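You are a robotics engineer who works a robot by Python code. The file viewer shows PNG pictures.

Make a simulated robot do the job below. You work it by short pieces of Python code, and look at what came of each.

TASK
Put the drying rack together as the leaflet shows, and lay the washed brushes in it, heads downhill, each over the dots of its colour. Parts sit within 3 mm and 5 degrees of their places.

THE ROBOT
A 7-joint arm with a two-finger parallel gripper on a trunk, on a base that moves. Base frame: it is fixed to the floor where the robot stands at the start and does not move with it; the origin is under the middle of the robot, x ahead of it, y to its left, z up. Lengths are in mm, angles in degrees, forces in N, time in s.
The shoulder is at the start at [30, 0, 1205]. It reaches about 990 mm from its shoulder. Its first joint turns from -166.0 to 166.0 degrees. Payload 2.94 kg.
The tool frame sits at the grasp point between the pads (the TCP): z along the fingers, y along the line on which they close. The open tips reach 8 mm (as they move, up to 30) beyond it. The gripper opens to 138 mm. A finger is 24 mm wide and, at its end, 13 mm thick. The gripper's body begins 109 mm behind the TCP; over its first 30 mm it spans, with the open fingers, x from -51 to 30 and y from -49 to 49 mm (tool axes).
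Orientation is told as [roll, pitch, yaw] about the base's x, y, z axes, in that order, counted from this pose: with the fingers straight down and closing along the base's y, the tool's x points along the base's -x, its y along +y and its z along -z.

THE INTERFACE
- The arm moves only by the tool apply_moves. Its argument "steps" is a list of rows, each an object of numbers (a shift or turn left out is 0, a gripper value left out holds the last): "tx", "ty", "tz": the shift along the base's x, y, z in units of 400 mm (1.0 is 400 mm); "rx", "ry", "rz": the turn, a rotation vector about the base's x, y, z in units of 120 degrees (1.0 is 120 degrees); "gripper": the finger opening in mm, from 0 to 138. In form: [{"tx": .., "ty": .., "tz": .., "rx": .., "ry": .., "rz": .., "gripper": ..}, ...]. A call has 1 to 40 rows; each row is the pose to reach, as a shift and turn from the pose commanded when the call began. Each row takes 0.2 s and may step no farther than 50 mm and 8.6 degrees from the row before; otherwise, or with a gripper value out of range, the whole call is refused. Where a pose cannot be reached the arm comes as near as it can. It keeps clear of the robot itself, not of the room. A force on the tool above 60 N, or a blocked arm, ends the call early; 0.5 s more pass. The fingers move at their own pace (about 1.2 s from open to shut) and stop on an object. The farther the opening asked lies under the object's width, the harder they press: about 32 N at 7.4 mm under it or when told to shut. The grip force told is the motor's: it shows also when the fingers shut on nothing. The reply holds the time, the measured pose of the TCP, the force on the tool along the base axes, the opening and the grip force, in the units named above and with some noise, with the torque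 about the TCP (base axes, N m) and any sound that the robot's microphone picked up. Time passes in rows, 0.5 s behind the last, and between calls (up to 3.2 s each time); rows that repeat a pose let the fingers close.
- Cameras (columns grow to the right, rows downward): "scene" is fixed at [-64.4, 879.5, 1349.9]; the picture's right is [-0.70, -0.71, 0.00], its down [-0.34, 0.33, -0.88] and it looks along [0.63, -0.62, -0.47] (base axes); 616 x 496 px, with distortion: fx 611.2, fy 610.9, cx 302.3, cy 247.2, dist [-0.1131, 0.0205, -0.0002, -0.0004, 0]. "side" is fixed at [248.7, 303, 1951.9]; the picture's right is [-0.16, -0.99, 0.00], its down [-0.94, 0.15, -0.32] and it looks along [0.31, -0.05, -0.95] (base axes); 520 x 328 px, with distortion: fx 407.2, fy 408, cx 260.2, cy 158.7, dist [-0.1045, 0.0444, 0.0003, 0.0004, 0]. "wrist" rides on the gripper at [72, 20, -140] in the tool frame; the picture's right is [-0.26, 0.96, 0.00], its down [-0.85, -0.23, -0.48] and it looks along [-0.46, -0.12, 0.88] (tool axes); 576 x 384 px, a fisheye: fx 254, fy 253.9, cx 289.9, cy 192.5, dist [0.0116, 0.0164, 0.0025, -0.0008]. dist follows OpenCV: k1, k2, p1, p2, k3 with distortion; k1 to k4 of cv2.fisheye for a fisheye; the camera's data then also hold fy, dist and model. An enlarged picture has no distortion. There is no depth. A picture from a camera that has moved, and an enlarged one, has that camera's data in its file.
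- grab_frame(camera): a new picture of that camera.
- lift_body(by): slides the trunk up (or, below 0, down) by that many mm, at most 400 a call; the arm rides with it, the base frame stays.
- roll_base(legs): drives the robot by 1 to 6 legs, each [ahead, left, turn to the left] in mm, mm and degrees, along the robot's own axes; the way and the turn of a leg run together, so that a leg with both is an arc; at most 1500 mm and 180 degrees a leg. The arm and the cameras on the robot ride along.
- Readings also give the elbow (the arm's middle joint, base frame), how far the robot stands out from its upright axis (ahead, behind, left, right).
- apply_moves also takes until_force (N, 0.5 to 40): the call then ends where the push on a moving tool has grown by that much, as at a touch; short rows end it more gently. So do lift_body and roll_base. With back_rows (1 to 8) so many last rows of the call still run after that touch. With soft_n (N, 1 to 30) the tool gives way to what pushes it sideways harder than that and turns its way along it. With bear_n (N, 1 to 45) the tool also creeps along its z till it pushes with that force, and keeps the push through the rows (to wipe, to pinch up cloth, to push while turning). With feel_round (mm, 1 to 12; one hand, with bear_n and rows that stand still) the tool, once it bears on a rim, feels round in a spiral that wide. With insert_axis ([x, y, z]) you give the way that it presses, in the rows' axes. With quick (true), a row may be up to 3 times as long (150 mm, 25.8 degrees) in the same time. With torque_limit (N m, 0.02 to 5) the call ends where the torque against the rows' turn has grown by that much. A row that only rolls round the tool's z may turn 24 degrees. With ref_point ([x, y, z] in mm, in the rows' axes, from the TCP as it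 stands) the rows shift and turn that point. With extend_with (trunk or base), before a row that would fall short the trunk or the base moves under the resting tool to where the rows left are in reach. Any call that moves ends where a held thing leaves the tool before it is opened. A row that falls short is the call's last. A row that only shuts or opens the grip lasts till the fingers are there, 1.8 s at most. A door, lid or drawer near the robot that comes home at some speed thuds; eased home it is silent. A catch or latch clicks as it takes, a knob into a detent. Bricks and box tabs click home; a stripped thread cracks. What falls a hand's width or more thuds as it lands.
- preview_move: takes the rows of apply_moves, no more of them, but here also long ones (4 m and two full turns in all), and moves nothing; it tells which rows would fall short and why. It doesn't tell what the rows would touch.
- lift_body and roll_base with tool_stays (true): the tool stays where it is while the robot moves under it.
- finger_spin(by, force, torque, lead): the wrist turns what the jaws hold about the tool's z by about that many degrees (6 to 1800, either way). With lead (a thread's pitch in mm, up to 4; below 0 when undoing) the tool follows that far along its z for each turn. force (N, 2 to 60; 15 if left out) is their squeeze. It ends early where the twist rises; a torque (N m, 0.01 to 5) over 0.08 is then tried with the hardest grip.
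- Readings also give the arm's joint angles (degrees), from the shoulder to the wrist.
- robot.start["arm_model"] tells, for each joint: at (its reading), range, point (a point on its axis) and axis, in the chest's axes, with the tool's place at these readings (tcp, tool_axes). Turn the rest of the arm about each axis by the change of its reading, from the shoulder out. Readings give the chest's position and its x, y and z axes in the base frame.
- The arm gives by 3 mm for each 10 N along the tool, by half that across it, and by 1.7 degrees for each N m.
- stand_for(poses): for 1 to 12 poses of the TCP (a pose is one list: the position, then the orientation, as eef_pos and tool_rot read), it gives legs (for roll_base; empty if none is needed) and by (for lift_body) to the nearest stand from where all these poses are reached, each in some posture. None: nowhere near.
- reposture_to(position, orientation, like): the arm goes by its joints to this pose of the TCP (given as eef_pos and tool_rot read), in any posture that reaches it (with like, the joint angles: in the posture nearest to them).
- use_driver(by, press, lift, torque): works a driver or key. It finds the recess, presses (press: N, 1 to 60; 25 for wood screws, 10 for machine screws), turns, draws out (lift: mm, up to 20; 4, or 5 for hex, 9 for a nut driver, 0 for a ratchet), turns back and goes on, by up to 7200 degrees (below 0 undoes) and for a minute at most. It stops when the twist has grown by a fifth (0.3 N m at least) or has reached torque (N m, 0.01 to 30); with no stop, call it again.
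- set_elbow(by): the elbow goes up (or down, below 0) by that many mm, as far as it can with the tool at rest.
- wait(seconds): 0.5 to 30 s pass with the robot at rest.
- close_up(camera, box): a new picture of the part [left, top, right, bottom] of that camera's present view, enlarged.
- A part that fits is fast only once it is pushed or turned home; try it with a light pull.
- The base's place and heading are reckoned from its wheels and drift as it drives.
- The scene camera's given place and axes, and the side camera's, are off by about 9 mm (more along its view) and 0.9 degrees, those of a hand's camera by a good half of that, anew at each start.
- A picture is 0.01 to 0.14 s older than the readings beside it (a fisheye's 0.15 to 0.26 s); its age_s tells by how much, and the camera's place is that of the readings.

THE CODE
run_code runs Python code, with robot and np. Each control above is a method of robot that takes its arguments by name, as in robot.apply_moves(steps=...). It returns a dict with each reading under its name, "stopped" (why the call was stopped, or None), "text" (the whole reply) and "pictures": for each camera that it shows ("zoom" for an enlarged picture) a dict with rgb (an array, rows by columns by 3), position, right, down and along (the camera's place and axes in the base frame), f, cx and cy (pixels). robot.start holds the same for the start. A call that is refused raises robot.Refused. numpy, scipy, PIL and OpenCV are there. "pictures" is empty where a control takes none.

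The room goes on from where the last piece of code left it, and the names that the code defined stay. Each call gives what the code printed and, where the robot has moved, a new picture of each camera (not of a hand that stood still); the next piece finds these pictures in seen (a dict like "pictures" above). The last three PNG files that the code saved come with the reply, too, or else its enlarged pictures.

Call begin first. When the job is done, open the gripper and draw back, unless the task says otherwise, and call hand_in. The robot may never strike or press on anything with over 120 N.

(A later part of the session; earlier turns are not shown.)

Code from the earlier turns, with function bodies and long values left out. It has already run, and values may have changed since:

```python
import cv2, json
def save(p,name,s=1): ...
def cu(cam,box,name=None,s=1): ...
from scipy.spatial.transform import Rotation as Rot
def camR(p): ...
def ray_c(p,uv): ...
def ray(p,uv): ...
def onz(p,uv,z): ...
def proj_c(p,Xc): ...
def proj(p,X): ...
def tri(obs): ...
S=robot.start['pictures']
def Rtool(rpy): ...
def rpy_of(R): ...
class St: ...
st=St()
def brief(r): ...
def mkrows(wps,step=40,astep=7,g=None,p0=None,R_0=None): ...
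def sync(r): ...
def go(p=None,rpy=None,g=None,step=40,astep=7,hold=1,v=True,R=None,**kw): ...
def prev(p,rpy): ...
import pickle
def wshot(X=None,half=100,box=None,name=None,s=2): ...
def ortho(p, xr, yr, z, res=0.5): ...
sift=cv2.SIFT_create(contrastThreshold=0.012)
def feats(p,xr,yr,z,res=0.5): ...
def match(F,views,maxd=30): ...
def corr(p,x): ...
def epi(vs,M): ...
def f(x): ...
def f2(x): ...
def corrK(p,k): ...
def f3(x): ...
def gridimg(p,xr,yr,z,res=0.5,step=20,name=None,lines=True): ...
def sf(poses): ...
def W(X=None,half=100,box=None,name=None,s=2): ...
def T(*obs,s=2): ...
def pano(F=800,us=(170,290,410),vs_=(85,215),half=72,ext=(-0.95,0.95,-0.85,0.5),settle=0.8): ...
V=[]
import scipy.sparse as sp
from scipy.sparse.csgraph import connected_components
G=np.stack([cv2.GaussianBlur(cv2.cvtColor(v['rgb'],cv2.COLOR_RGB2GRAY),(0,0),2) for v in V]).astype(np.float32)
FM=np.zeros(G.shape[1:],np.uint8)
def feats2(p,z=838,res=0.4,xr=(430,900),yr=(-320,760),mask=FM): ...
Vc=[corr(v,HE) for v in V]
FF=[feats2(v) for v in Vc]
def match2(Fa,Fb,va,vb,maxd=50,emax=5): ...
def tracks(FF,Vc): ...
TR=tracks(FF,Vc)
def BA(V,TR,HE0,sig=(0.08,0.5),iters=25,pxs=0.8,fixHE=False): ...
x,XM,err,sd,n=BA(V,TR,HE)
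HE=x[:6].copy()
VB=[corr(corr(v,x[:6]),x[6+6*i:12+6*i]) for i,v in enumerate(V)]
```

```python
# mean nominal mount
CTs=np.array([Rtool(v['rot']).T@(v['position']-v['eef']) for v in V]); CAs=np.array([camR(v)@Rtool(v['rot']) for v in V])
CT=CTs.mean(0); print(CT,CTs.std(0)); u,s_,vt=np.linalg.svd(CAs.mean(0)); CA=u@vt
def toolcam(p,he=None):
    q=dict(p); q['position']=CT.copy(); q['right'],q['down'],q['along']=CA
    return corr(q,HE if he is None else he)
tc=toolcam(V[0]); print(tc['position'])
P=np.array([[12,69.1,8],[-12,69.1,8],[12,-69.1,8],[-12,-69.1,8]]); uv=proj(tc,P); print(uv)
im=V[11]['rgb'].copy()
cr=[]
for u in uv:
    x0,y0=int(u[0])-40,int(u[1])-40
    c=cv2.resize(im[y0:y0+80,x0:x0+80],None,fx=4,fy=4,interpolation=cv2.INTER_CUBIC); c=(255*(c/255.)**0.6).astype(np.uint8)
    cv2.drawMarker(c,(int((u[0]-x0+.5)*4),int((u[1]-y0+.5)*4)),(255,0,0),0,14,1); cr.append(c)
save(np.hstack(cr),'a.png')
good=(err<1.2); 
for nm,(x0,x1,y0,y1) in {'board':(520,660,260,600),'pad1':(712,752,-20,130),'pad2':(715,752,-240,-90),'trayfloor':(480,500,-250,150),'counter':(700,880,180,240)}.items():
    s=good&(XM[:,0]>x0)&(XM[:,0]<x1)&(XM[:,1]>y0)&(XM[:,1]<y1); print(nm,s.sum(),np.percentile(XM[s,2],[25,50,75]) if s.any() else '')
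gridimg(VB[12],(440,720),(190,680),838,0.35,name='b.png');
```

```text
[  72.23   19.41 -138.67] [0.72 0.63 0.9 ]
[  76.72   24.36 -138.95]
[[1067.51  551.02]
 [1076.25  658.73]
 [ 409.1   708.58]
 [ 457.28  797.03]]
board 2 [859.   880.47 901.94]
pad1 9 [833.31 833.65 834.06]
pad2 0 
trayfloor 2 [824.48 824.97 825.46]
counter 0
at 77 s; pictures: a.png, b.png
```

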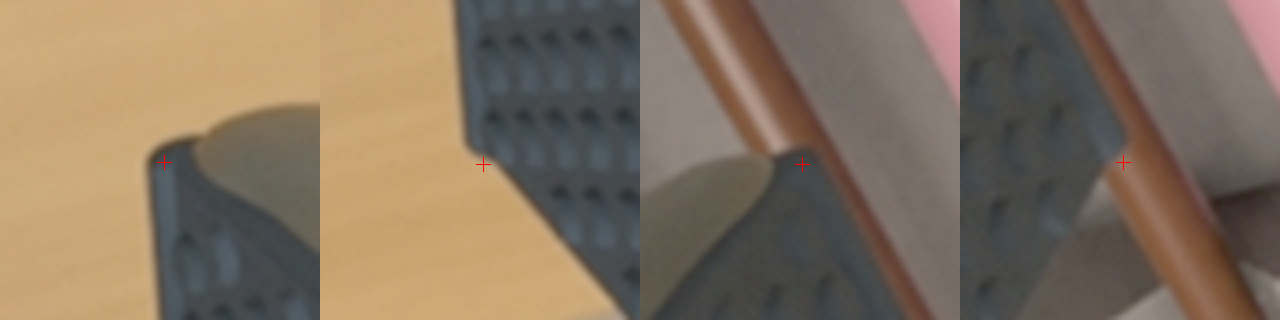

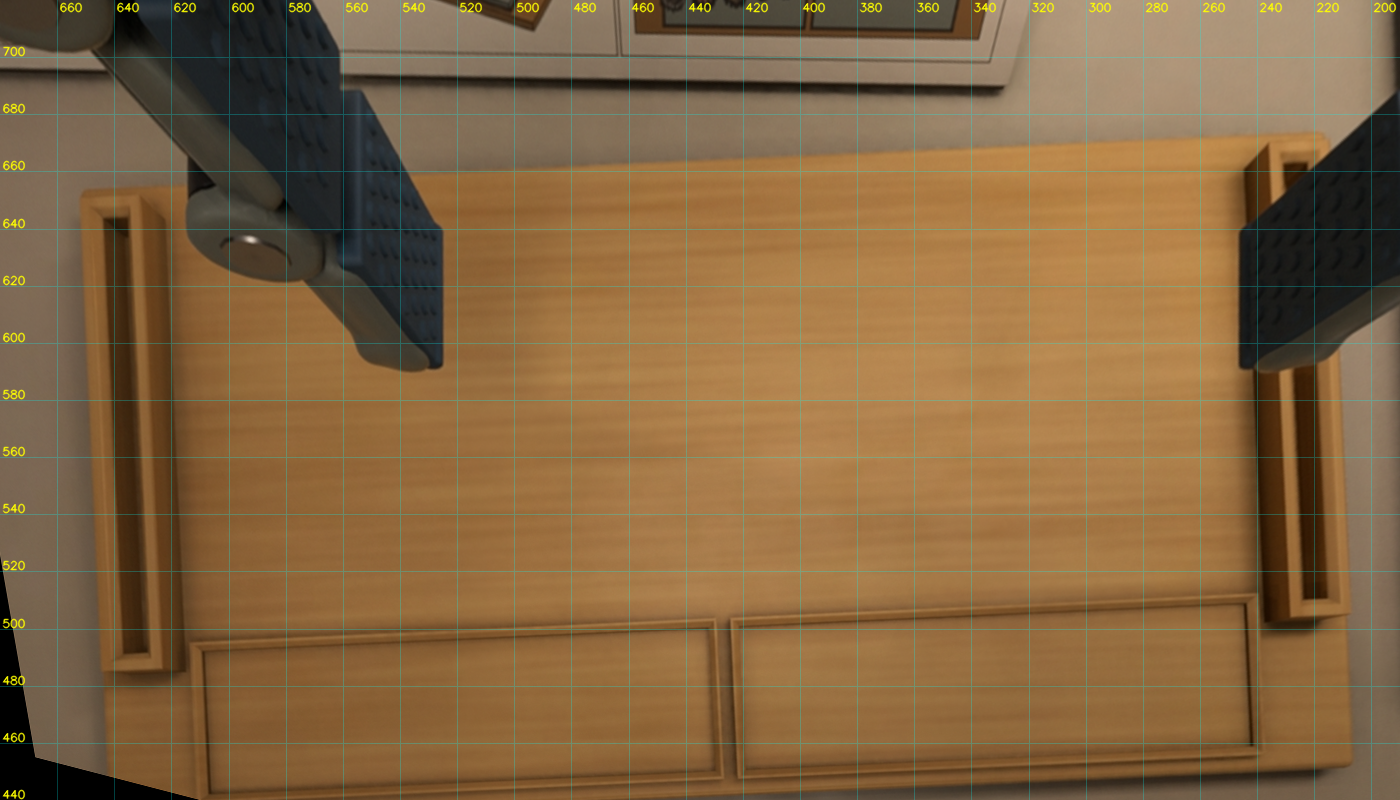

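```python
def crop(p,X,half=60,s=4,gam=0.8,pts=None,segs=None):
    u=proj(p,X)[0]; x0,y0=u[0]-half,u[1]-half
    A=np.array([[s,0,-s*x0],[0,s,-s*y0]]); im=cv2.warpAffine(p['rgb'],A,(int(2*half*s),)*2,flags=cv2.INTER_CUBIC)
    im=(255*(im/255.)**gam).astype(np.uint8)
    q={k:v for k,v in p.items() if k not in('rgb','valid')}; q.update(rgb=im,f=p['f']*s,cx=(p['cx']-x0)*s,cy=(p['cy']-y0)*s)
    return q
def draw(p,segs,col=(0,255,255),im=None,alpha=0.7):
    base=p['rgb'] if im is None else im; o=base.copy()
    for sg in segs:
        u=proj(p,np.array(sg[:2]))
        if np.abs(u).max()<1e4: cv2.line(o,tuple((u[0]*16).astype(int)),tuple((u[1]*16).astype(int)),col,1,cv2.LINE_AA,4)
    return cv2.addWeighted(o,alpha,base,1-alpha,0)
def tile(ims,n):
    ims=[i['rgb'] if isinstance(i,dict) else i for i in ims]
    while len(ims)%n: ims.append(np.zeros_like(ims[0]))
    return np.vstack([np.hstack(ims[i:i+n]) for i in range(0,len(ims),n)])
C=[crop(VB[i],[508,226,845],70,3.5) for i in (11,10,15,12,0,14)]
save(tile(C,3),'a.png')
```

```text
at 77 s; pictures: a.png
```

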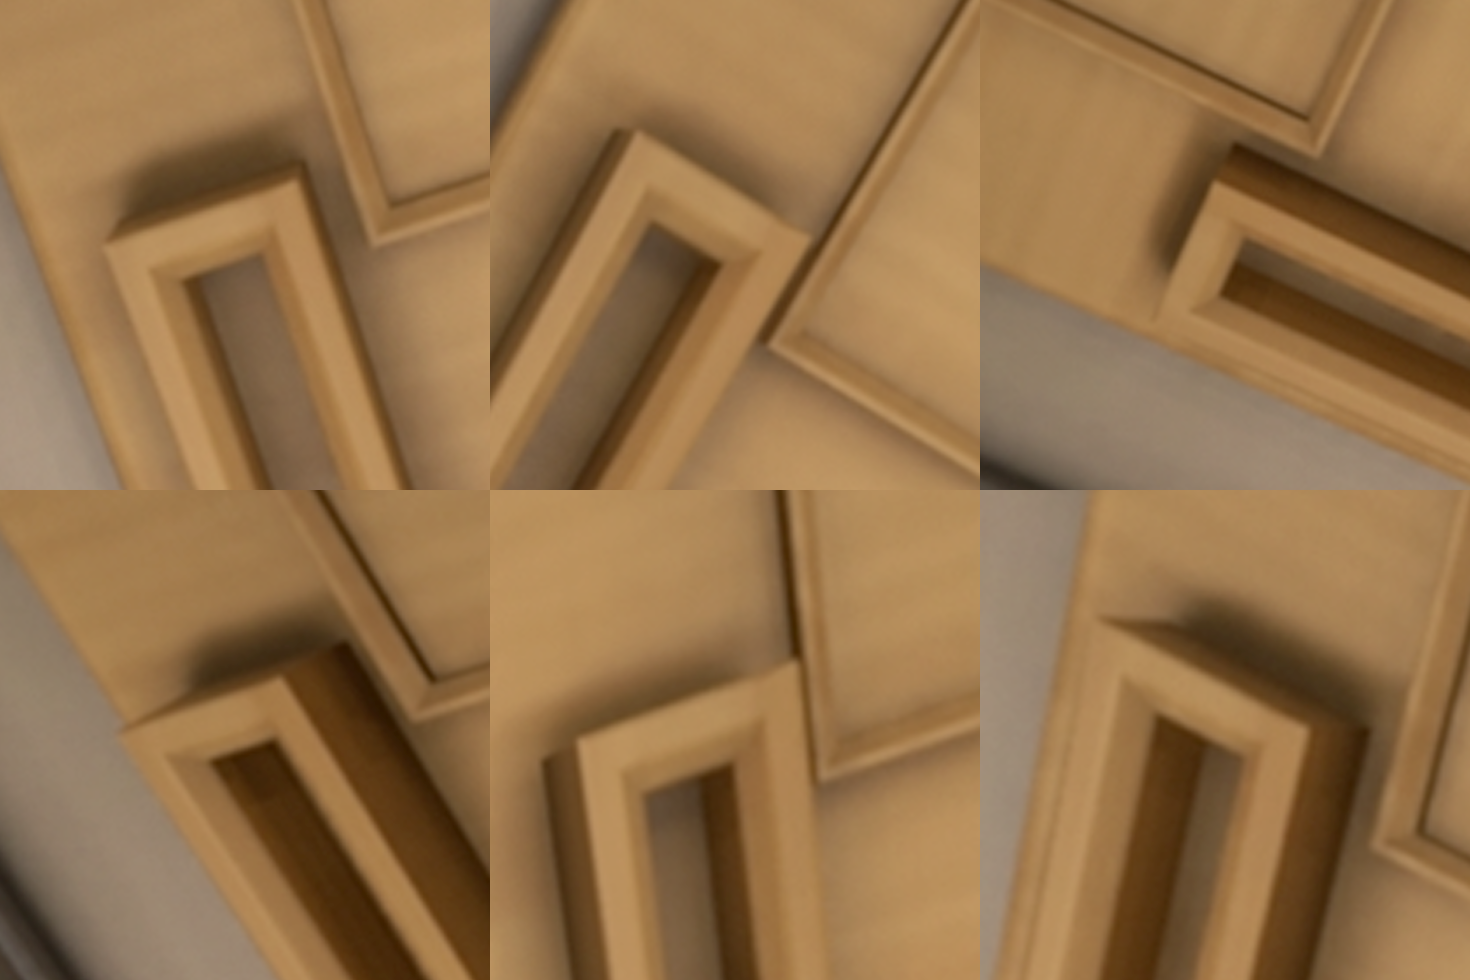

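```python
def TT(C,n,pts,label=''):
    h,w=C[0]['rgb'].shape[:2]; o=[]
    for (x,y) in pts:
        i=int(y//h)*n+int(x//w); o.append((C[i],(x%w,y%h)))
    X,e=tri(o); print(label,X,'err',e.max().round(2)); return X
K={}
K['R_front_in_R']=TT(C,3,[(184,282),(654,222),(1221,296),(212,761),(646,793),(1157,714)],'inner R')
K['R_front_in_L']=TT(C,3,[(262,253),(724,261),(1244,239),(274,741),(734,765),(1243,756)],'inner L')
K['R_front_out_R']=TT(C,3,[(104,246),(636,130),(1155,320),(120,732),(577,740),(1096,619)],'outer R')
K['R_front_out_L']=TT(C,3,[(298,176),(812,236),(1215,180),(283,676),(798,660),(1308,730)],'outer L')
TT(C,3,[(303,161),(1233,143),(345,644),(1371,727)],'outer L bottom')
TT(C,3,[(376,246),(769,343),(1318,154),(418,721),(822,781),(1374,846)],'recess outer top')
TT(C,3,[(392,205),(803,332),(1307,119),(432,680),(842,742),(1424,832)],'recess inner')
C1=[crop(VB[i],[662,231,845],55,4) for i in (11,10,15,14,7,4)]
save(tile(C1,3),'a.png')
C2=[crop(VB[i],[488,632,845],55,4) for i in (12,13,14)]+[crop(VB[i],[642,637,845],55,4) for i in (12,13,14)]
save(tile(C2,3),'b.png')
```

```text
inner R [510.37 218.34 841.77] err 0.22
inner L [509.8  226.69 842.  ] err 0.42
outer R [504.66 211.83 843.38] err 0.21
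outer L [503.42 232.62 843.81] err 0.45
outer L bottom [503.52 232.53 830.89] err 0.27
recess outer top [513.22 237.47 833.65] err 0.44
recess inner [510.1  240.27 831.45] err 0.51
at 77 s; pictures: a.png, b.png
```

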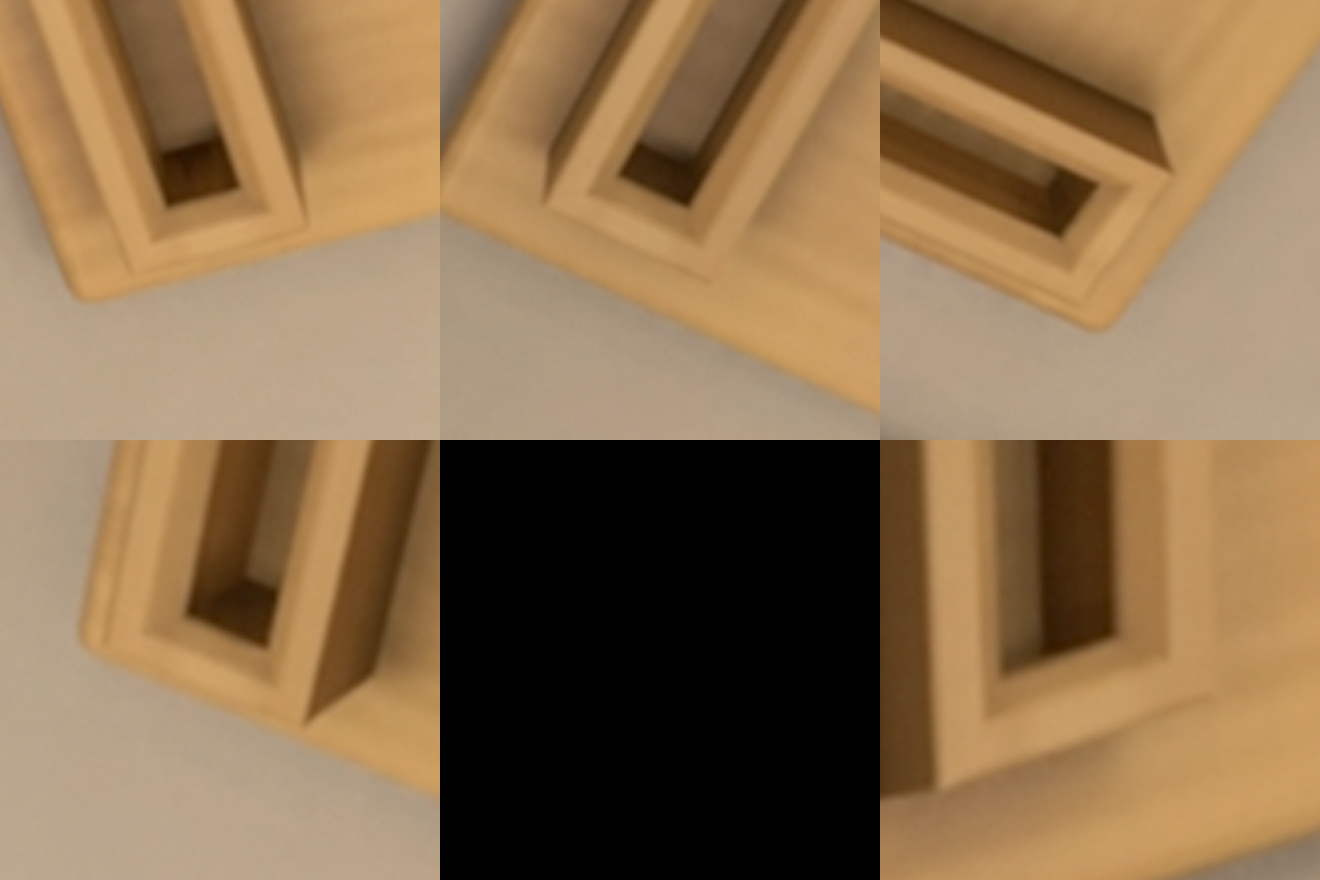

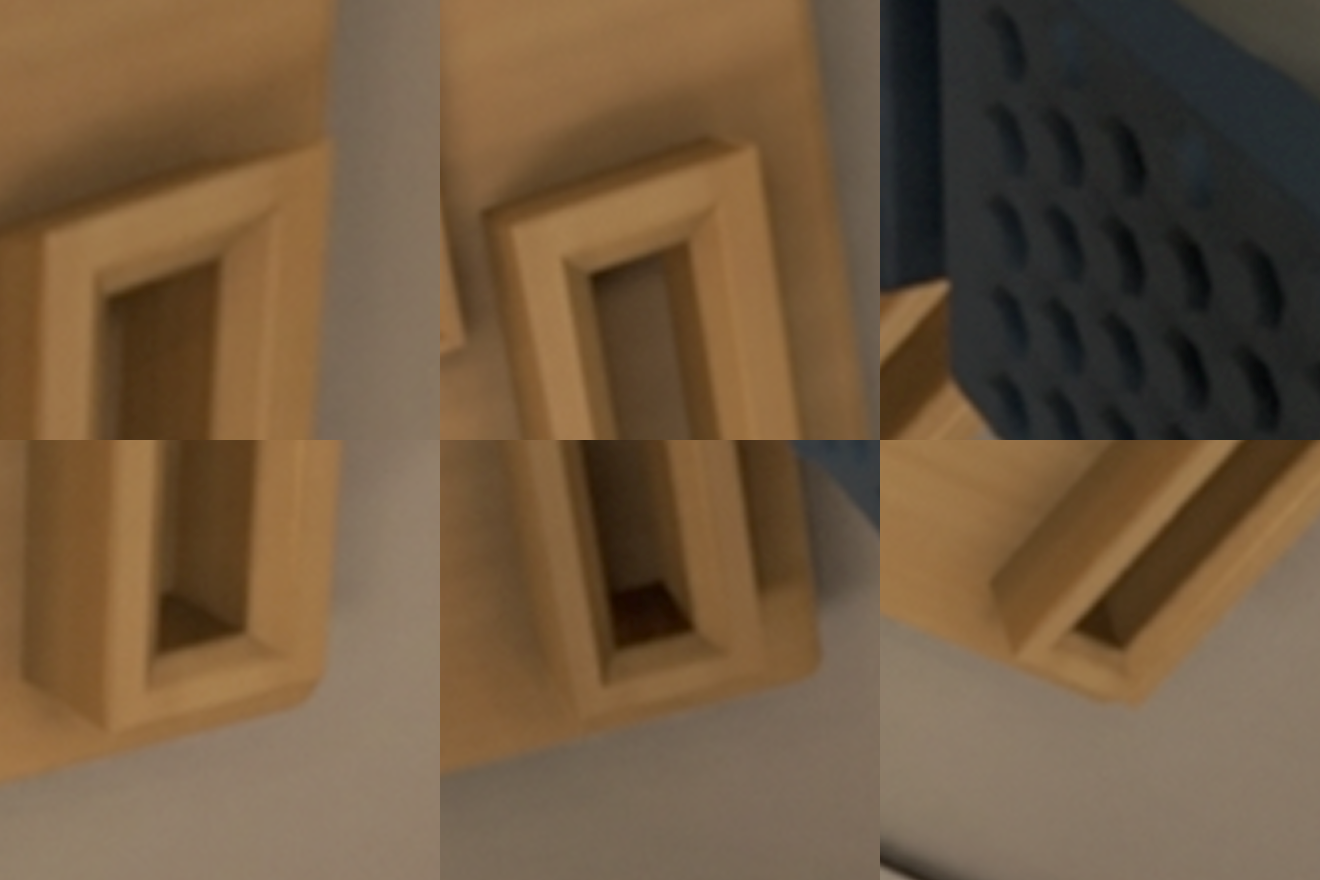

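```python
K['R_back_in_R']=TT(C1,3,[(166,208),(617,176),(1063,240),(186,615),(1001,677)],'RB inner R')
K['R_back_in_L']=TT(C1,3,[(240,187),(692,207),(1100,185),(269,648),(1116,637)],'RB inner L')
TT(C1,3,[(219,137),(692,165),(1057,166),(277,589)],'RB floor L')
K['L_front_in_R']=TT(C2,3,[(106,297),(591,275)],'LF inner R')
K['L_front_in_L']=TT(C2,3,[(221,258),(688,239)],'LF inner L')
K['L_back_in_R']=TT(C2,3,[(156,654),(613,650),(1071,628)],'LB inner R')
K['L_back_in_L']=TT(C2,3,[(247,633),(695,631),(1121,650)],'LB inner L')
cR=np.mean([K[k] for k in K if k[0]=='R' and '_in_' in k],0); cL=np.mean([K[k] for k in K if k[0]=='L' and '_in_' in k],0)
print(cR,cL,np.linalg.norm(cR-cL),np.degrees(np.arctan2(cR[0]-cL[0],cL[1]-cR[1])))
for s in 'RL':
    d=(K[s+'_back_in_R']+K[s+'_back_in_L']-K[s+'_front_in_R']-K[s+'_front_in_L'])/2; print(s,d,np.linalg.norm(d),np.degrees(np.arctan2(d[1],d[0])))
C3=[crop(VB[i],[786,115,868],75,3) for i in (0,4,5,7,9,8)]
save(tile(C3,3),'a.png')
C4=[crop(VB[i],[786,-15,895],75,3) for i in (0,4,5,7,9,3)]
save(tile(C4,3),'b.png')
```

```text
RB inner R [661.25 225.17 841.64] err 0.28
RB inner L [660.59 233.8  841.69] err 0.34
RB floor L [656.3  232.01 838.27] err 0.95
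LF inner R [491.56 626.68 840.72] err 0.04
LF inner L [490.93 635.16 840.78] err 0.18
LB inner R [641.86 633.12 841.37] err 0.07
LB inner L [642.04 642.04 840.88] err 0.15
[585.5  226.   841.77] [566.6  634.25 840.94] 408.6884297611846 2.651142518828057
R [150.84   6.97  -0.22] 151.00023830260562 2.6468779116838395
L [150.71   6.65   0.38] 150.85257637633015 2.528467464994978
at 77 s; pictures: a.png, b.png
```

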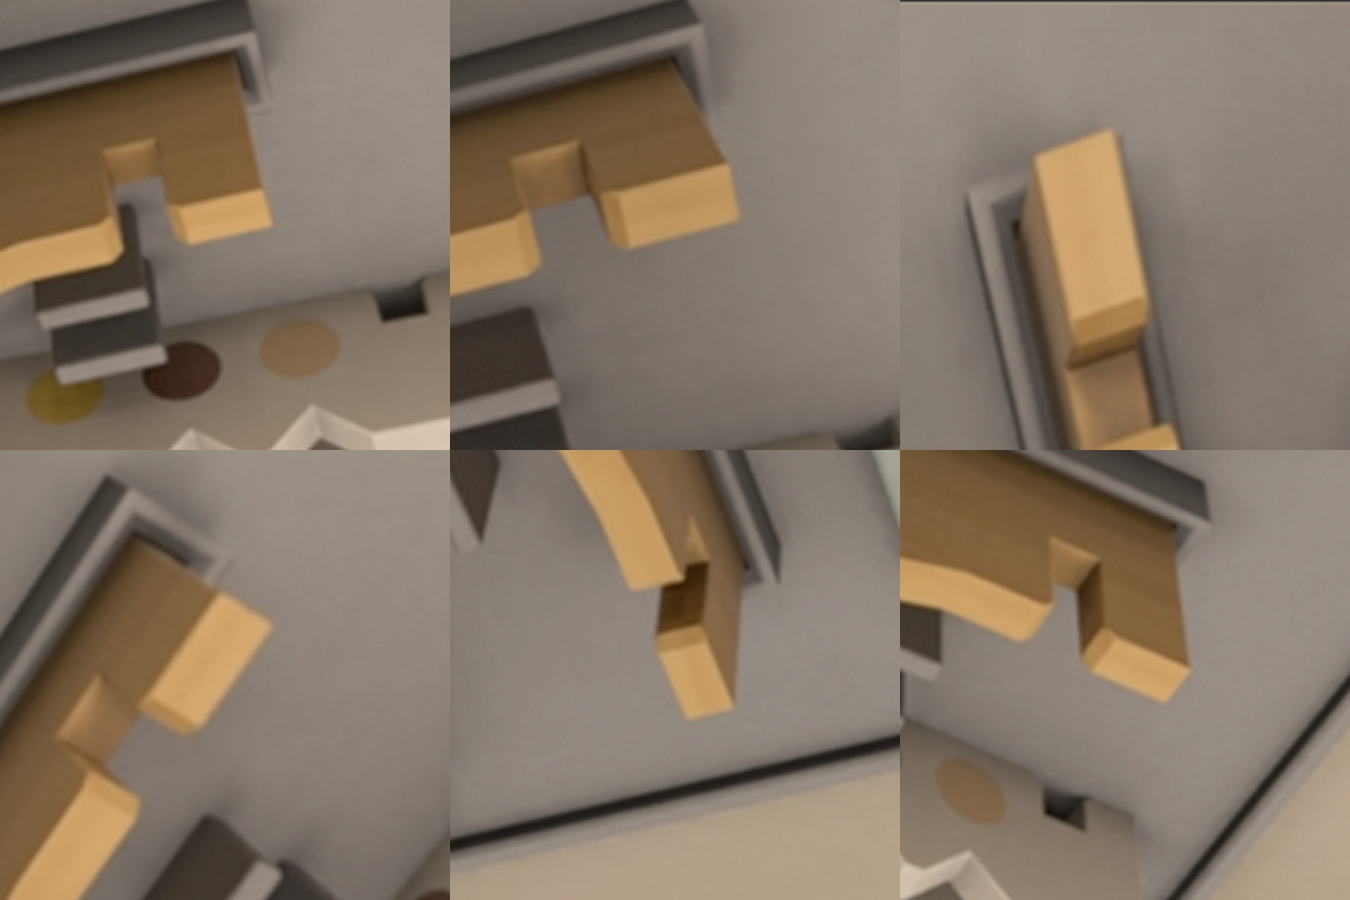

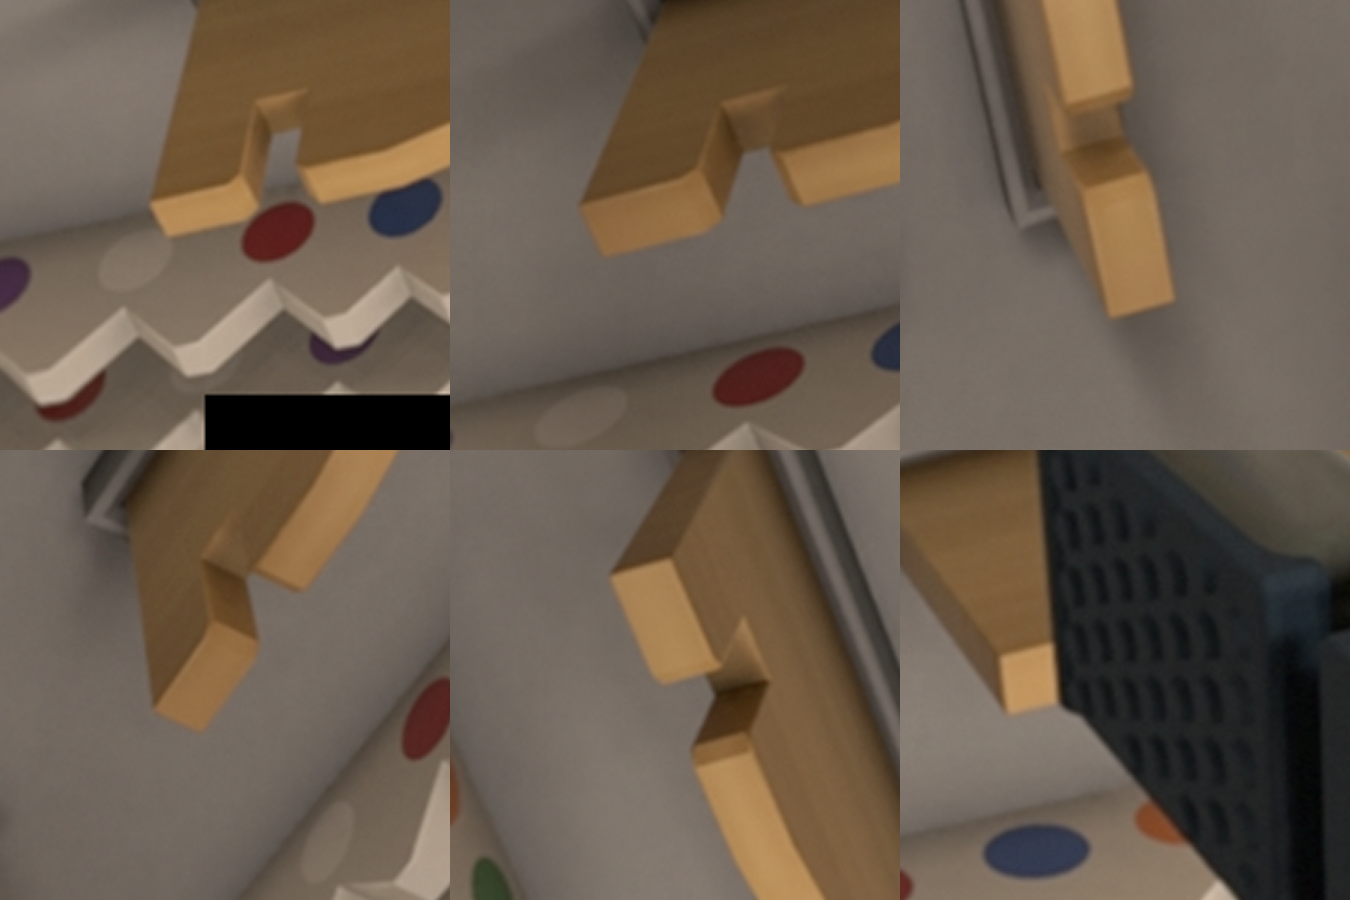

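```python
K['p1_lo_f']=TT(C3,3,[(261,187),(729,162),(1034,157),(221,588),(735,709),(1191,669)],'p1 low top front')
K['p1_lo_b']=TT(C3,3,[(273,226),(740,218),(1115,128),(274,625),(688,720),(1166,703)],'p1 low top back')
TT(C3,3,[(157,139),(581,141),(1070,366),(101,676),(707,563),(1099,562)],'low notch bottom outer front')
TT(C3,3,[(104,150),(511,158),(57,738),(692,520),(1050,536)],'low notch bottom inner front')
TT(C3,3,[(250,28),(699,22),(968,190),(128,492),(779,583),(1211,524)],'holder top corner')
K['p1_hi_f']=TT(C4,3,[(150,204),(579,205),(1110,319),(152,710),(671,557),(1000,654)],'p1 high top front')
K['p1_hi_b']=TT(C4,3,[(167,237),(604,257),(1175,300),(199,732),(611,574),(1007,714)],'p1 high top back')
TT(C4,3,[(255,101),(722,103),(1063,152),(202,558),(743,620)],'high notch bottom outer front')
TT(C4,3,[(307,89),(788,86),(768,681)],'high notch bottom inner front')
C5=[crop(VB[i],[790,-105,868],75,3) for i in (2,3,5,6,9,1)]
save(tile(C5,3),'a.png')
C6=[crop(VB[i],[790,-235,895],75,3) for i in (2,3,5,6,1,7)]
save(tile(C6,3),'b.png')
```

```text
p1 low top front [778.42 122.25 869.79] err 0.32
p1 low top back [786.23 122.46 870.01] err 0.27
low notch bottom outer front [779.35 106.94 852.09] err 0.25
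low notch bottom inner front [779.13  97.9  852.31] err 0.47
holder top corner [773.68 126.28 835.48] err 0.62
p1 high top front [782.91 -27.3  890.15] err 0.38
p1 high top back [790.61 -27.12 890.11] err 0.34
high notch bottom outer front [782.76 -12.07 872.23] err 0.41
high notch bottom inner front [782.41  -3.18 872.14] err 0.23
at 77 s; pictures: a.png, b.png
```

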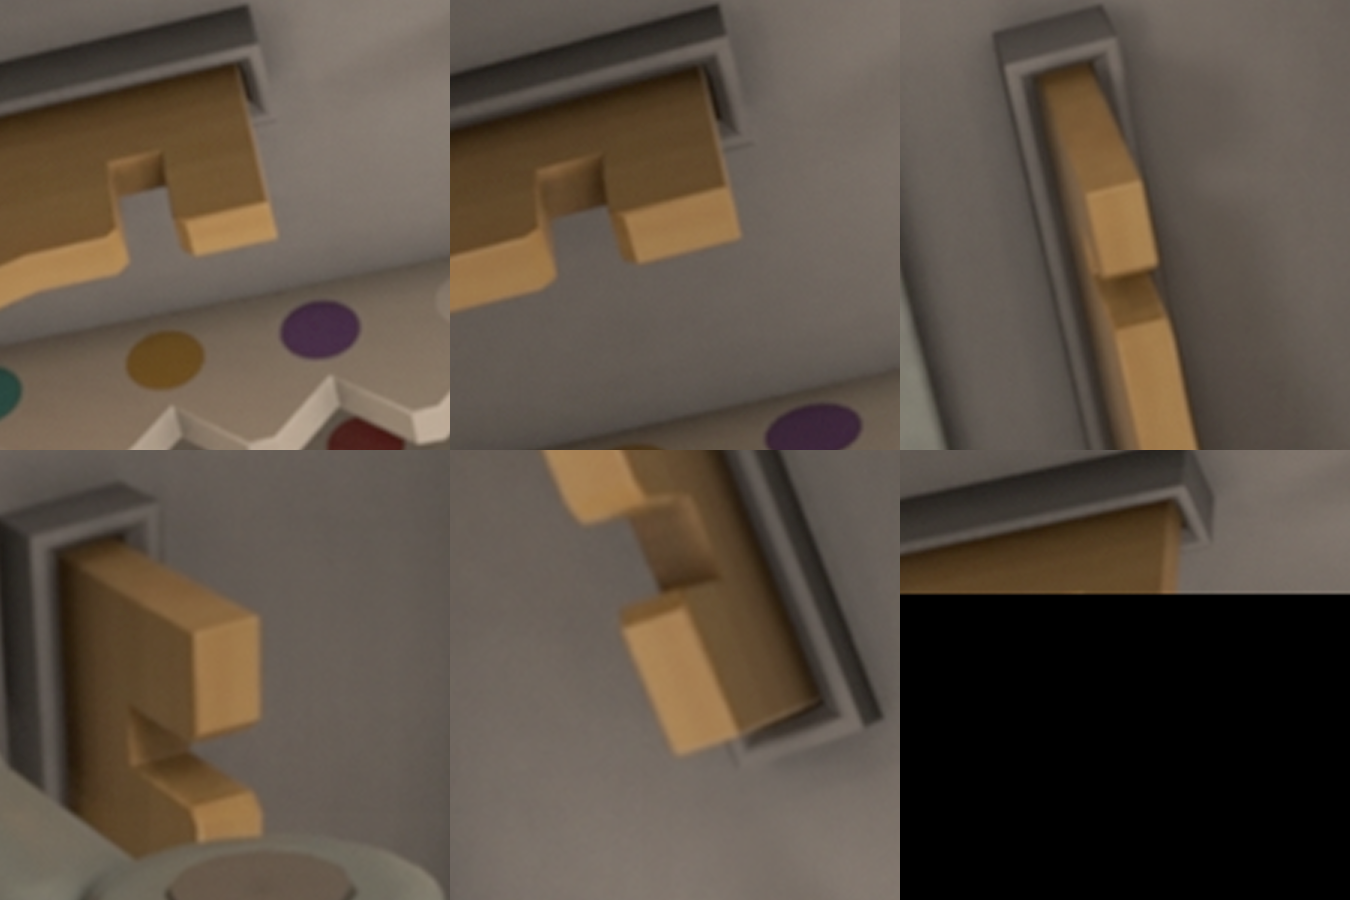

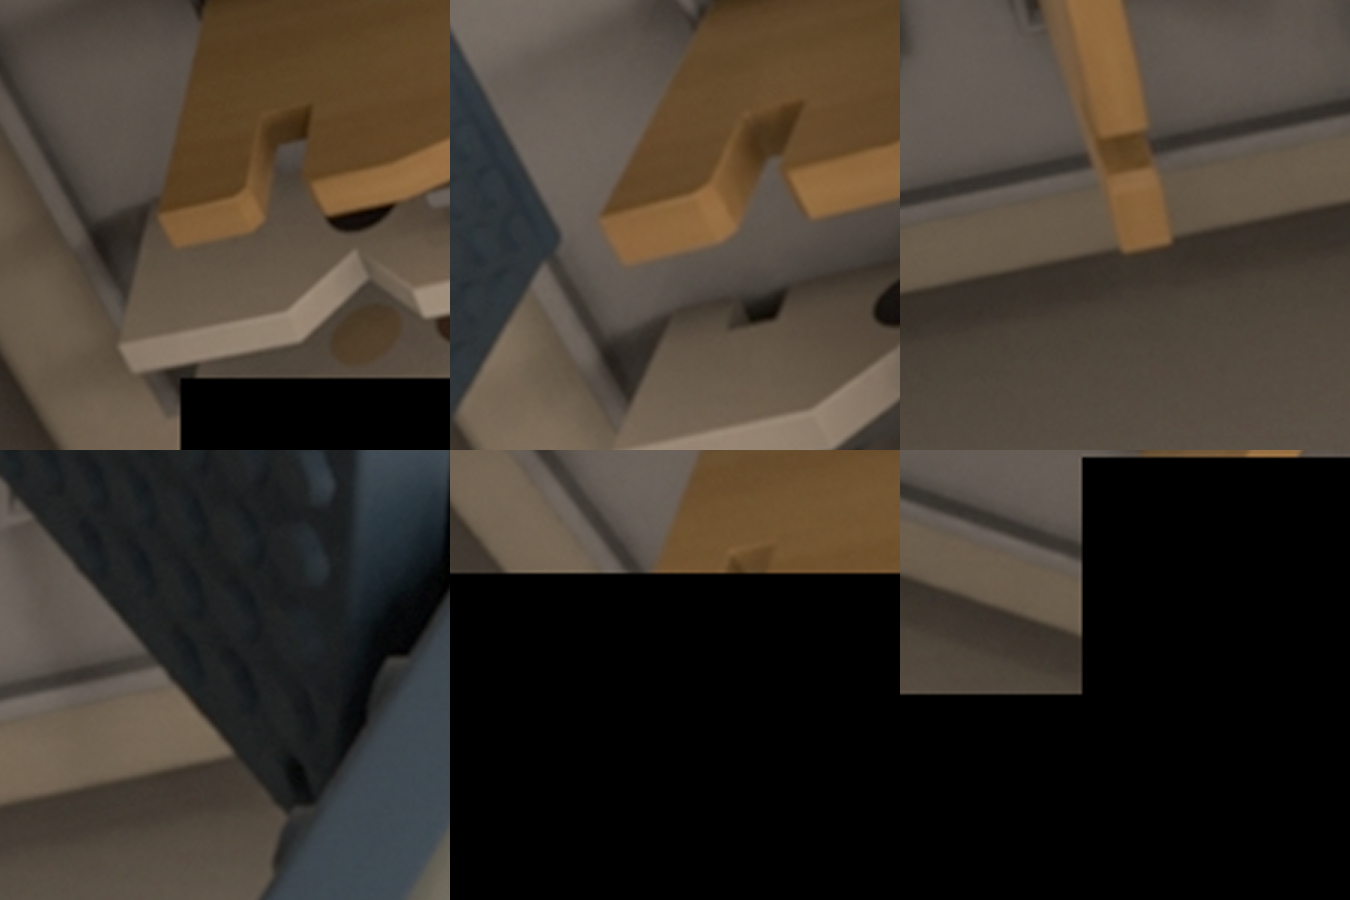

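```python
K['p2_lo_f']=TT(C5,3,[(267,202),(727,185),(1086,191),(193,630),(738,738)],'p2 low top front')
K['p2_lo_b']=TT(C5,3,[(277,238),(741,236),(1142,180),(259,615),(677,755)],'p2 low top back')
K['p2_hi_f']=TT(C6,3,[(158,214),(599,216),(1121,253)],'p2 high top front')
K['p2_hi_b']=TT(C6,3,[(175,248),(624,266),(1172,243)],'p2 high top back')
go([560,400,1000],[0,0,0])
GV={};SV={}
for g in (100,70,55,30,14,0):
    go(g=g,hold=3); GV[g]=pano(us=(230,350),vs_=(180,),half=85,settle=0.5); print(GV[g]['w'])
    SV[g]=cu('scene',[110,110,310,280])
save(tile([crop(toolcam(GV[g]),[0,0,10],220,1.1,0.6) for g in GV],3),'a.png')
save(tile([cv2.resize(SV[g]['rgb'],None,fx=.8,fy=.8) for g in GV],3),'b.png')
```

```text
p2 low top front [785.35 -97.37 869.56] err 0.28
p2 low top back [792.81 -97.24 869.99] err 0.25
p2 high top front [ 789.3  -246.67  890.33] err 0.27
p2 high top back [ 797.45 -246.83  890.12] err 0.21
t=79.0 pos=[557.3, 399.8, 998.5] rot=[-0.1, -0.2, 0.0] F=[0.5, 0.5, -0.7] T=[0.01, -0.01, 0.01] w=138.2 gf=0.0 q=[-38.4, 28.6, -3.8, 108.9, 2.5, 42.6, 33.3] | joints allow a turn about the tool's z of: [190.0, -260.0]
t=80.3 pos=[558.0, 399.2, 998.7] rot=[-0.1, -0.2, 0.0] F=[-0.1, 0.3, -0.3] T=[0.0, 0.0, -0.03] w=100.2 gf=0.1 q=[-38.3, 28.6, -3.8, 108.7, 2.5, 42.7, 33.2] | mean force: [0.22, -0.17, 0.17] | joints allow a turn about the tool's z of: [190.0, -260.0]
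100.2
t=82.2 pos=[558.0, 399.2, 998.7] rot=[-0.1, -0.2, 0.0] F=[0.1, -0.1, 0.1] T=[-0.01, 0.02, 0.0] w=69.9 gf=0.1 q=[-38.3, 28.6, -3.8, 108.7, 2.5, 42.7, 33.2] | mean force: [0.14, 0.02, -0.01] | joints allow a turn about the tool's z of: [190.0, -260.0]
69.9
t=83.9 pos=[558.0, 399.2, 998.7] rot=[-0.1, -0.2, 0.0] F=[1.0, -0.4, -0.7] T=[0.0, -0.01, -0.01] w=54.9 gf=0.1 q=[-38.3, 28.6, -3.8, 108.7, 2.5, 42.7, 33.2] | mean force: [-0.01, -0.16, 0.15] | joints allow a turn about the tool's z of: [190.0, -260.0]
54.9
t=85.8 pos=[558.0, 399.2, 998.7] rot=[-0.1, -0.2, 0.0] F=[0.1, -1.0, 0.5] T=[0.01, 0.02, -0.01] w=30.1 gf=0.1 q=[-38.3, 28.6, -3.8, 108.7, 2.5, 42.7, 33.2] | mean force: [-0.13, -0.06, -0.07] | joints allow a turn about the tool's z of: [190.0, -260.0]
30.1
t=87.5 pos=[558.0, 399.2, 998.7] rot=[-0.1, -0.2, 0.0] F=[0.0, 0.0, 0.6] T=[-0.04, 0.0, -0.04] w=14.2 gf=0.1 q=[-38.3, 28.6, -3.8, 108.7, 2.5, 42.7, 33.2] | mean force: [0.42, 0.23, -0.1] | joints allow a turn about the tool's z of: [190.0, -260.0]
14.2
t=89.2 pos=[558.0, 399.2, 998.7] rot=[-0.1, -0.2, 0.0] F=[0.2, -0.3, 0.1] T=[0.02, 0.01, 0.0] w=0.0 gf=25.3 q=[-38.3, 28.6, -3.8, 108.7, 2.5, 42.7, 33.2] | mean force: [0.12, -0.13, -0.17] | joints allow a turn about the tool's z of: [190.0, -260.0]
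0.0
at 90 s; pictures: scene, wrist, side, a.png, b.png
```

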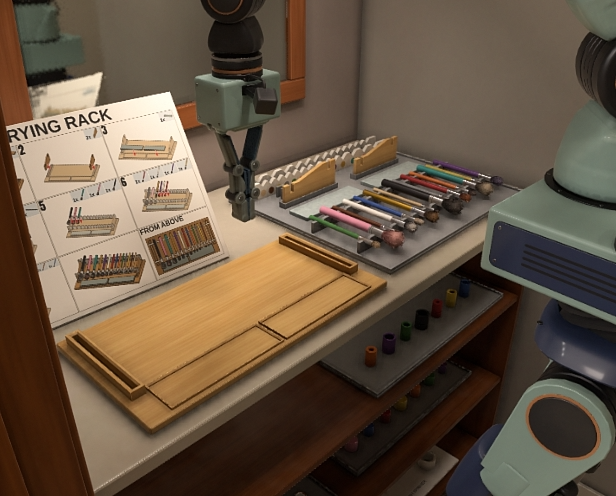

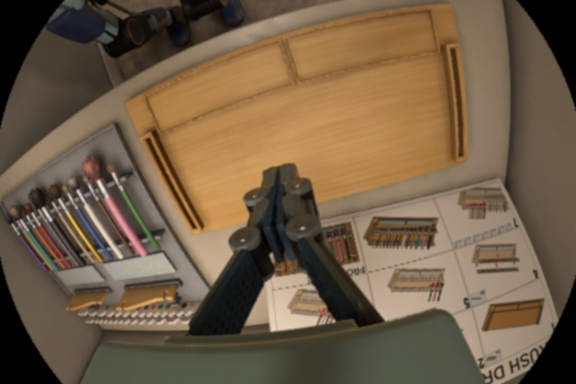

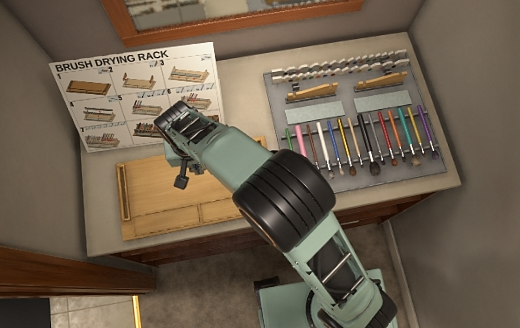

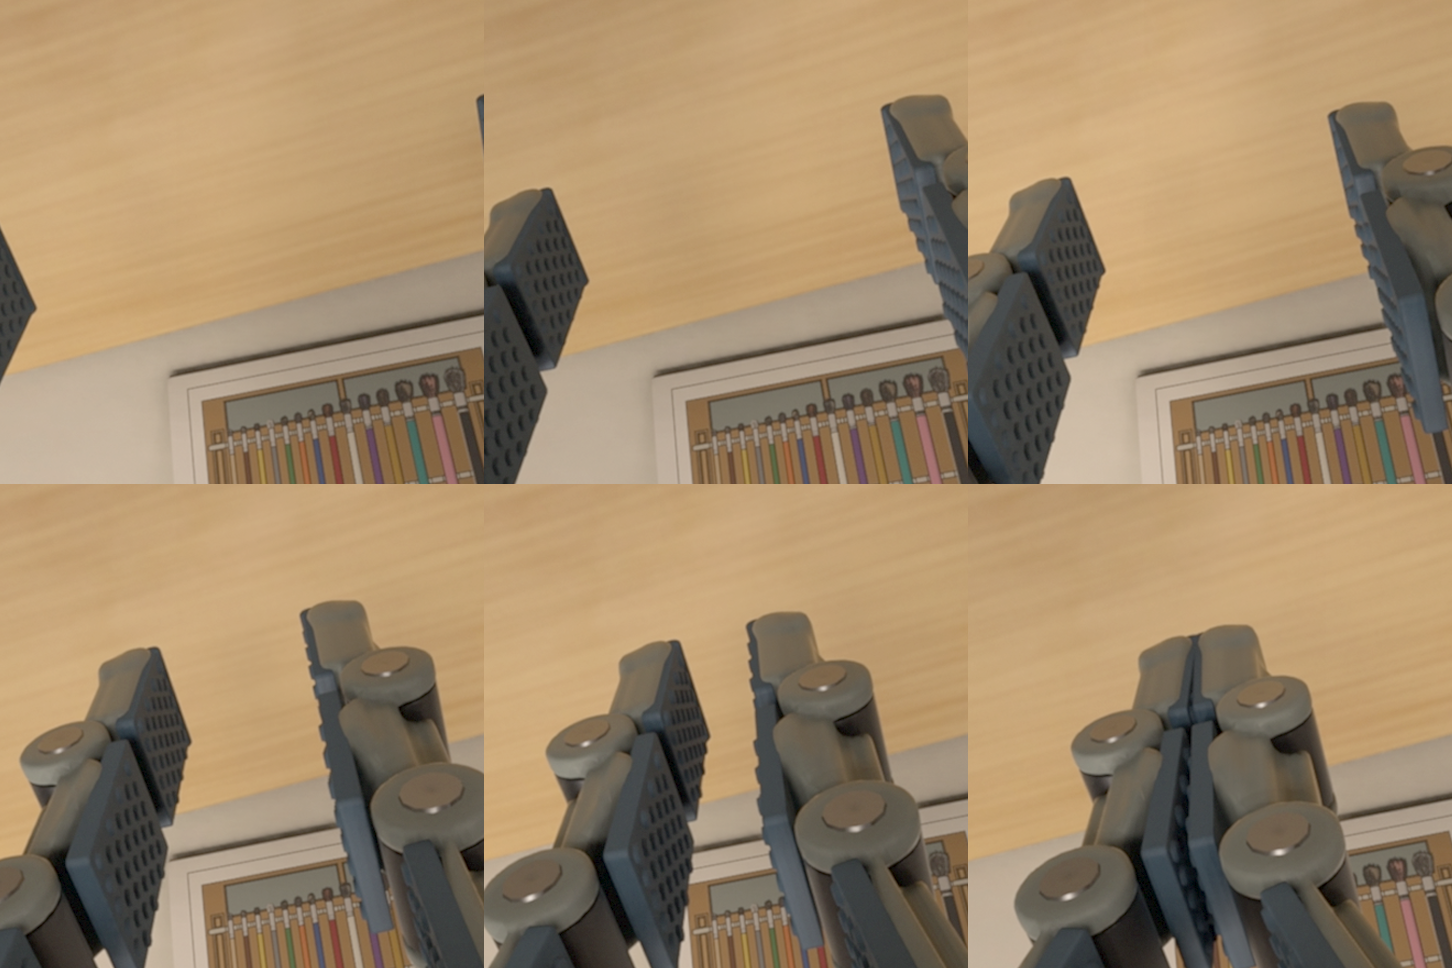

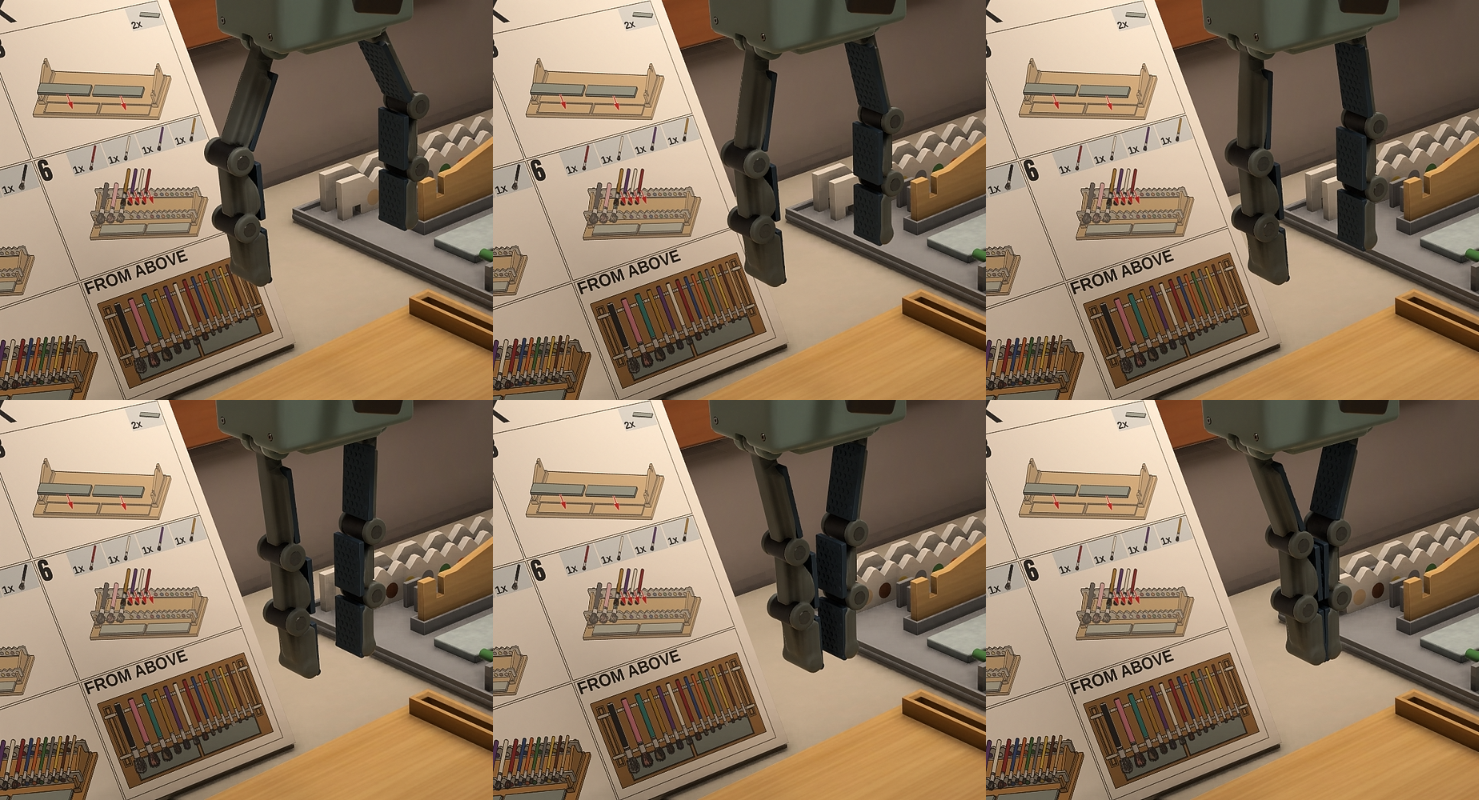

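```python
def onplane(p,uv,n,d):
    r=ray(p,uv)[0];o=np.array(p['position']);n=np.array(n,float); return o+r*(d-o@n)/(r@n)
obs={70:[(65,189),(105,281),(398,107)],55:[(100,178),(138,270),(361,115)],30:[(157,163),(191,257),(302,129)],14:[(193,157),(226,251),(264,141)],0:[(226,153)]}
for g,o in obs.items():
    c=crop(toolcam(GV[g]),[0,0,10],220,1.1)
    print(g,[onplane(c,u,[1,0,0],x) for u,x in zip(o,(12,-12,12))])
def settle(p=None,rpy=None,R=None,tol=0.45,n=4,v=True,**kw):
    """go, then trim the command till the measured pose is at the target"""
    p=np.array(p,float); R=(st.R if rpy is None else Rtool(rpy)) if R is None else R
    r=go(p,R=R,v=False,**kw)
    for i in range(n):
        if r.get('stopped'): break
        dp=p-np.array(r['eef_pos']); dr=Rot.from_matrix(R@Rtool(r['tool_rot']).T)
        if np.abs(dp).max()<tol and np.degrees(dr.magnitude())<0.2: break
        if np.linalg.norm(dp)>8: break
        r=go(st.p+dp,R=dr.as_matrix()@st.R,v=False)
        if v>1: print(brief(r))
    if v: print(i,brief(r))
    return r
go(g=14,v=False)
r=settle([570,420,885],[0,0,0],v=2); print(st.p)
r=go(st.p+[0,0,-32],step=2,until_force=2.5)
r=robot.wait(seconds=1); print(brief(r))
```

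```text
70 [array([ 12.  , -35.53,  28.58]), array([-12.  , -35.44,  29.86]), array([12.  , 35.26, 28.78])]
55 [array([ 12.  , -28.02,  29.94]), array([-12.  , -27.9 ,  31.44]), array([12.  , 27.76, 29.36])]
30 [array([ 12.  , -15.54,  30.5 ]), array([-12.  , -15.54,  31.79]), array([12.  , 15.53, 29.62])]
14 [array([12.  , -7.58, 28.92]), array([-12.  ,  -7.41,  30.82]), array([12.  ,  7.54, 28.16])]
0 [array([12.  , -0.43, 26.7 ])]
t=92.4 pos=[568.3, 421.5, 882.2] rot=[0.3, 0.4, 0.0] F=[0.9, -0.2, -0.2] T=[0.0, 0.02, -0.01] w=14.0 gf=0.2 q=[-37.9, 44.6, -2.2, 104.5, 3.7, 31.1, 33.2] | joints allow a turn about the tool's z of: [180.0, -260.0]
t=93.0 pos=[571.1, 419.5, 886.5] rot=[-0.1, 0.0, -0.1] F=[0.0, 0.2, -0.3] T=[-0.03, -0.05, 0.0] w=14.0 gf=0.1 q=[-38.3, 44.2, -2.7, 104.5, 3.4, 31.2, 33.5] | joints allow a turn about the tool's z of: [180.0, -260.0]
t=93.6 pos=[570.3, 420.3, 884.0] rot=[-0.1, 0.0, -0.1] F=[0.3, -0.4, -0.1] T=[-0.01, -0.02, 0.02] w=14.0 gf=0.1 q=[-38.4, 44.5, -2.7, 104.5, 3.4, 31.0, 33.6] | joints allow a turn about the tool's z of: [180.0, -260.0]
t=94.0 pos=[570.2, 420.2, 884.2] rot=[-0.1, 0.0, -0.1] F=[-0.6, -0.3, 0.3] T=[-0.01, -0.02, -0.02] w=14.0 gf=0.0 q=[-38.4, 44.5, -2.7, 104.5, 3.4, 31.0, 33.6] | joints allow a turn about the tool's z of: [180.0, -260.0]
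3 t=94.0 pos=[570.2, 420.2, 884.2] rot=[-0.1, 0.0, -0.1] F=[-0.6, -0.3, 0.3] T=[-0.01, -0.02, -0.02] w=14.0 gf=0.0 q=[-38.4, 44.5, -2.7, 104.5, 3.4, 31.0, 33.6] | joints allow a turn about the tool's z of: [180.0, -260.0]
[569.4 419.6 884.2]
t=97.1 pos=[569.8, 417.9, 863.0] rot=[-0.1, 0.0, -0.1] F=[-0.2, 0.3, 0.1] T=[0.05, 0.0, 0.02] w=14.0 gf=0.0 q=[-38.3, 47.2, -2.5, 104.2, 3.6, 28.7, 33.5] STOPPED: stopped in row 13: the force on the tool changed by as much as was asked; the commanded pose now lies on the row's line, as far along as the tool got | joints allow a turn about the tool's z of: [180.0, -260.0] | stopped in row 13: the force on the tool changed by as much as was asked; the commanded pose now lies on the row's line, as far along as the tool got
t=98.1 pos=[568.9, 419.9, 861.4] rot=[-0.1, 0.0, -0.1] F=[-0.3, 0.6, 0.6] T=[-0.01, 0.03, 0.03] w=14.0 gf=0.1 q=[-38.4, 47.1, -2.5, 104.2, 3.6, 28.7, 33.6] | mean force: [0.12, 0.16, 0.17]
at 98 s; pictures: scene, wrist, side
```

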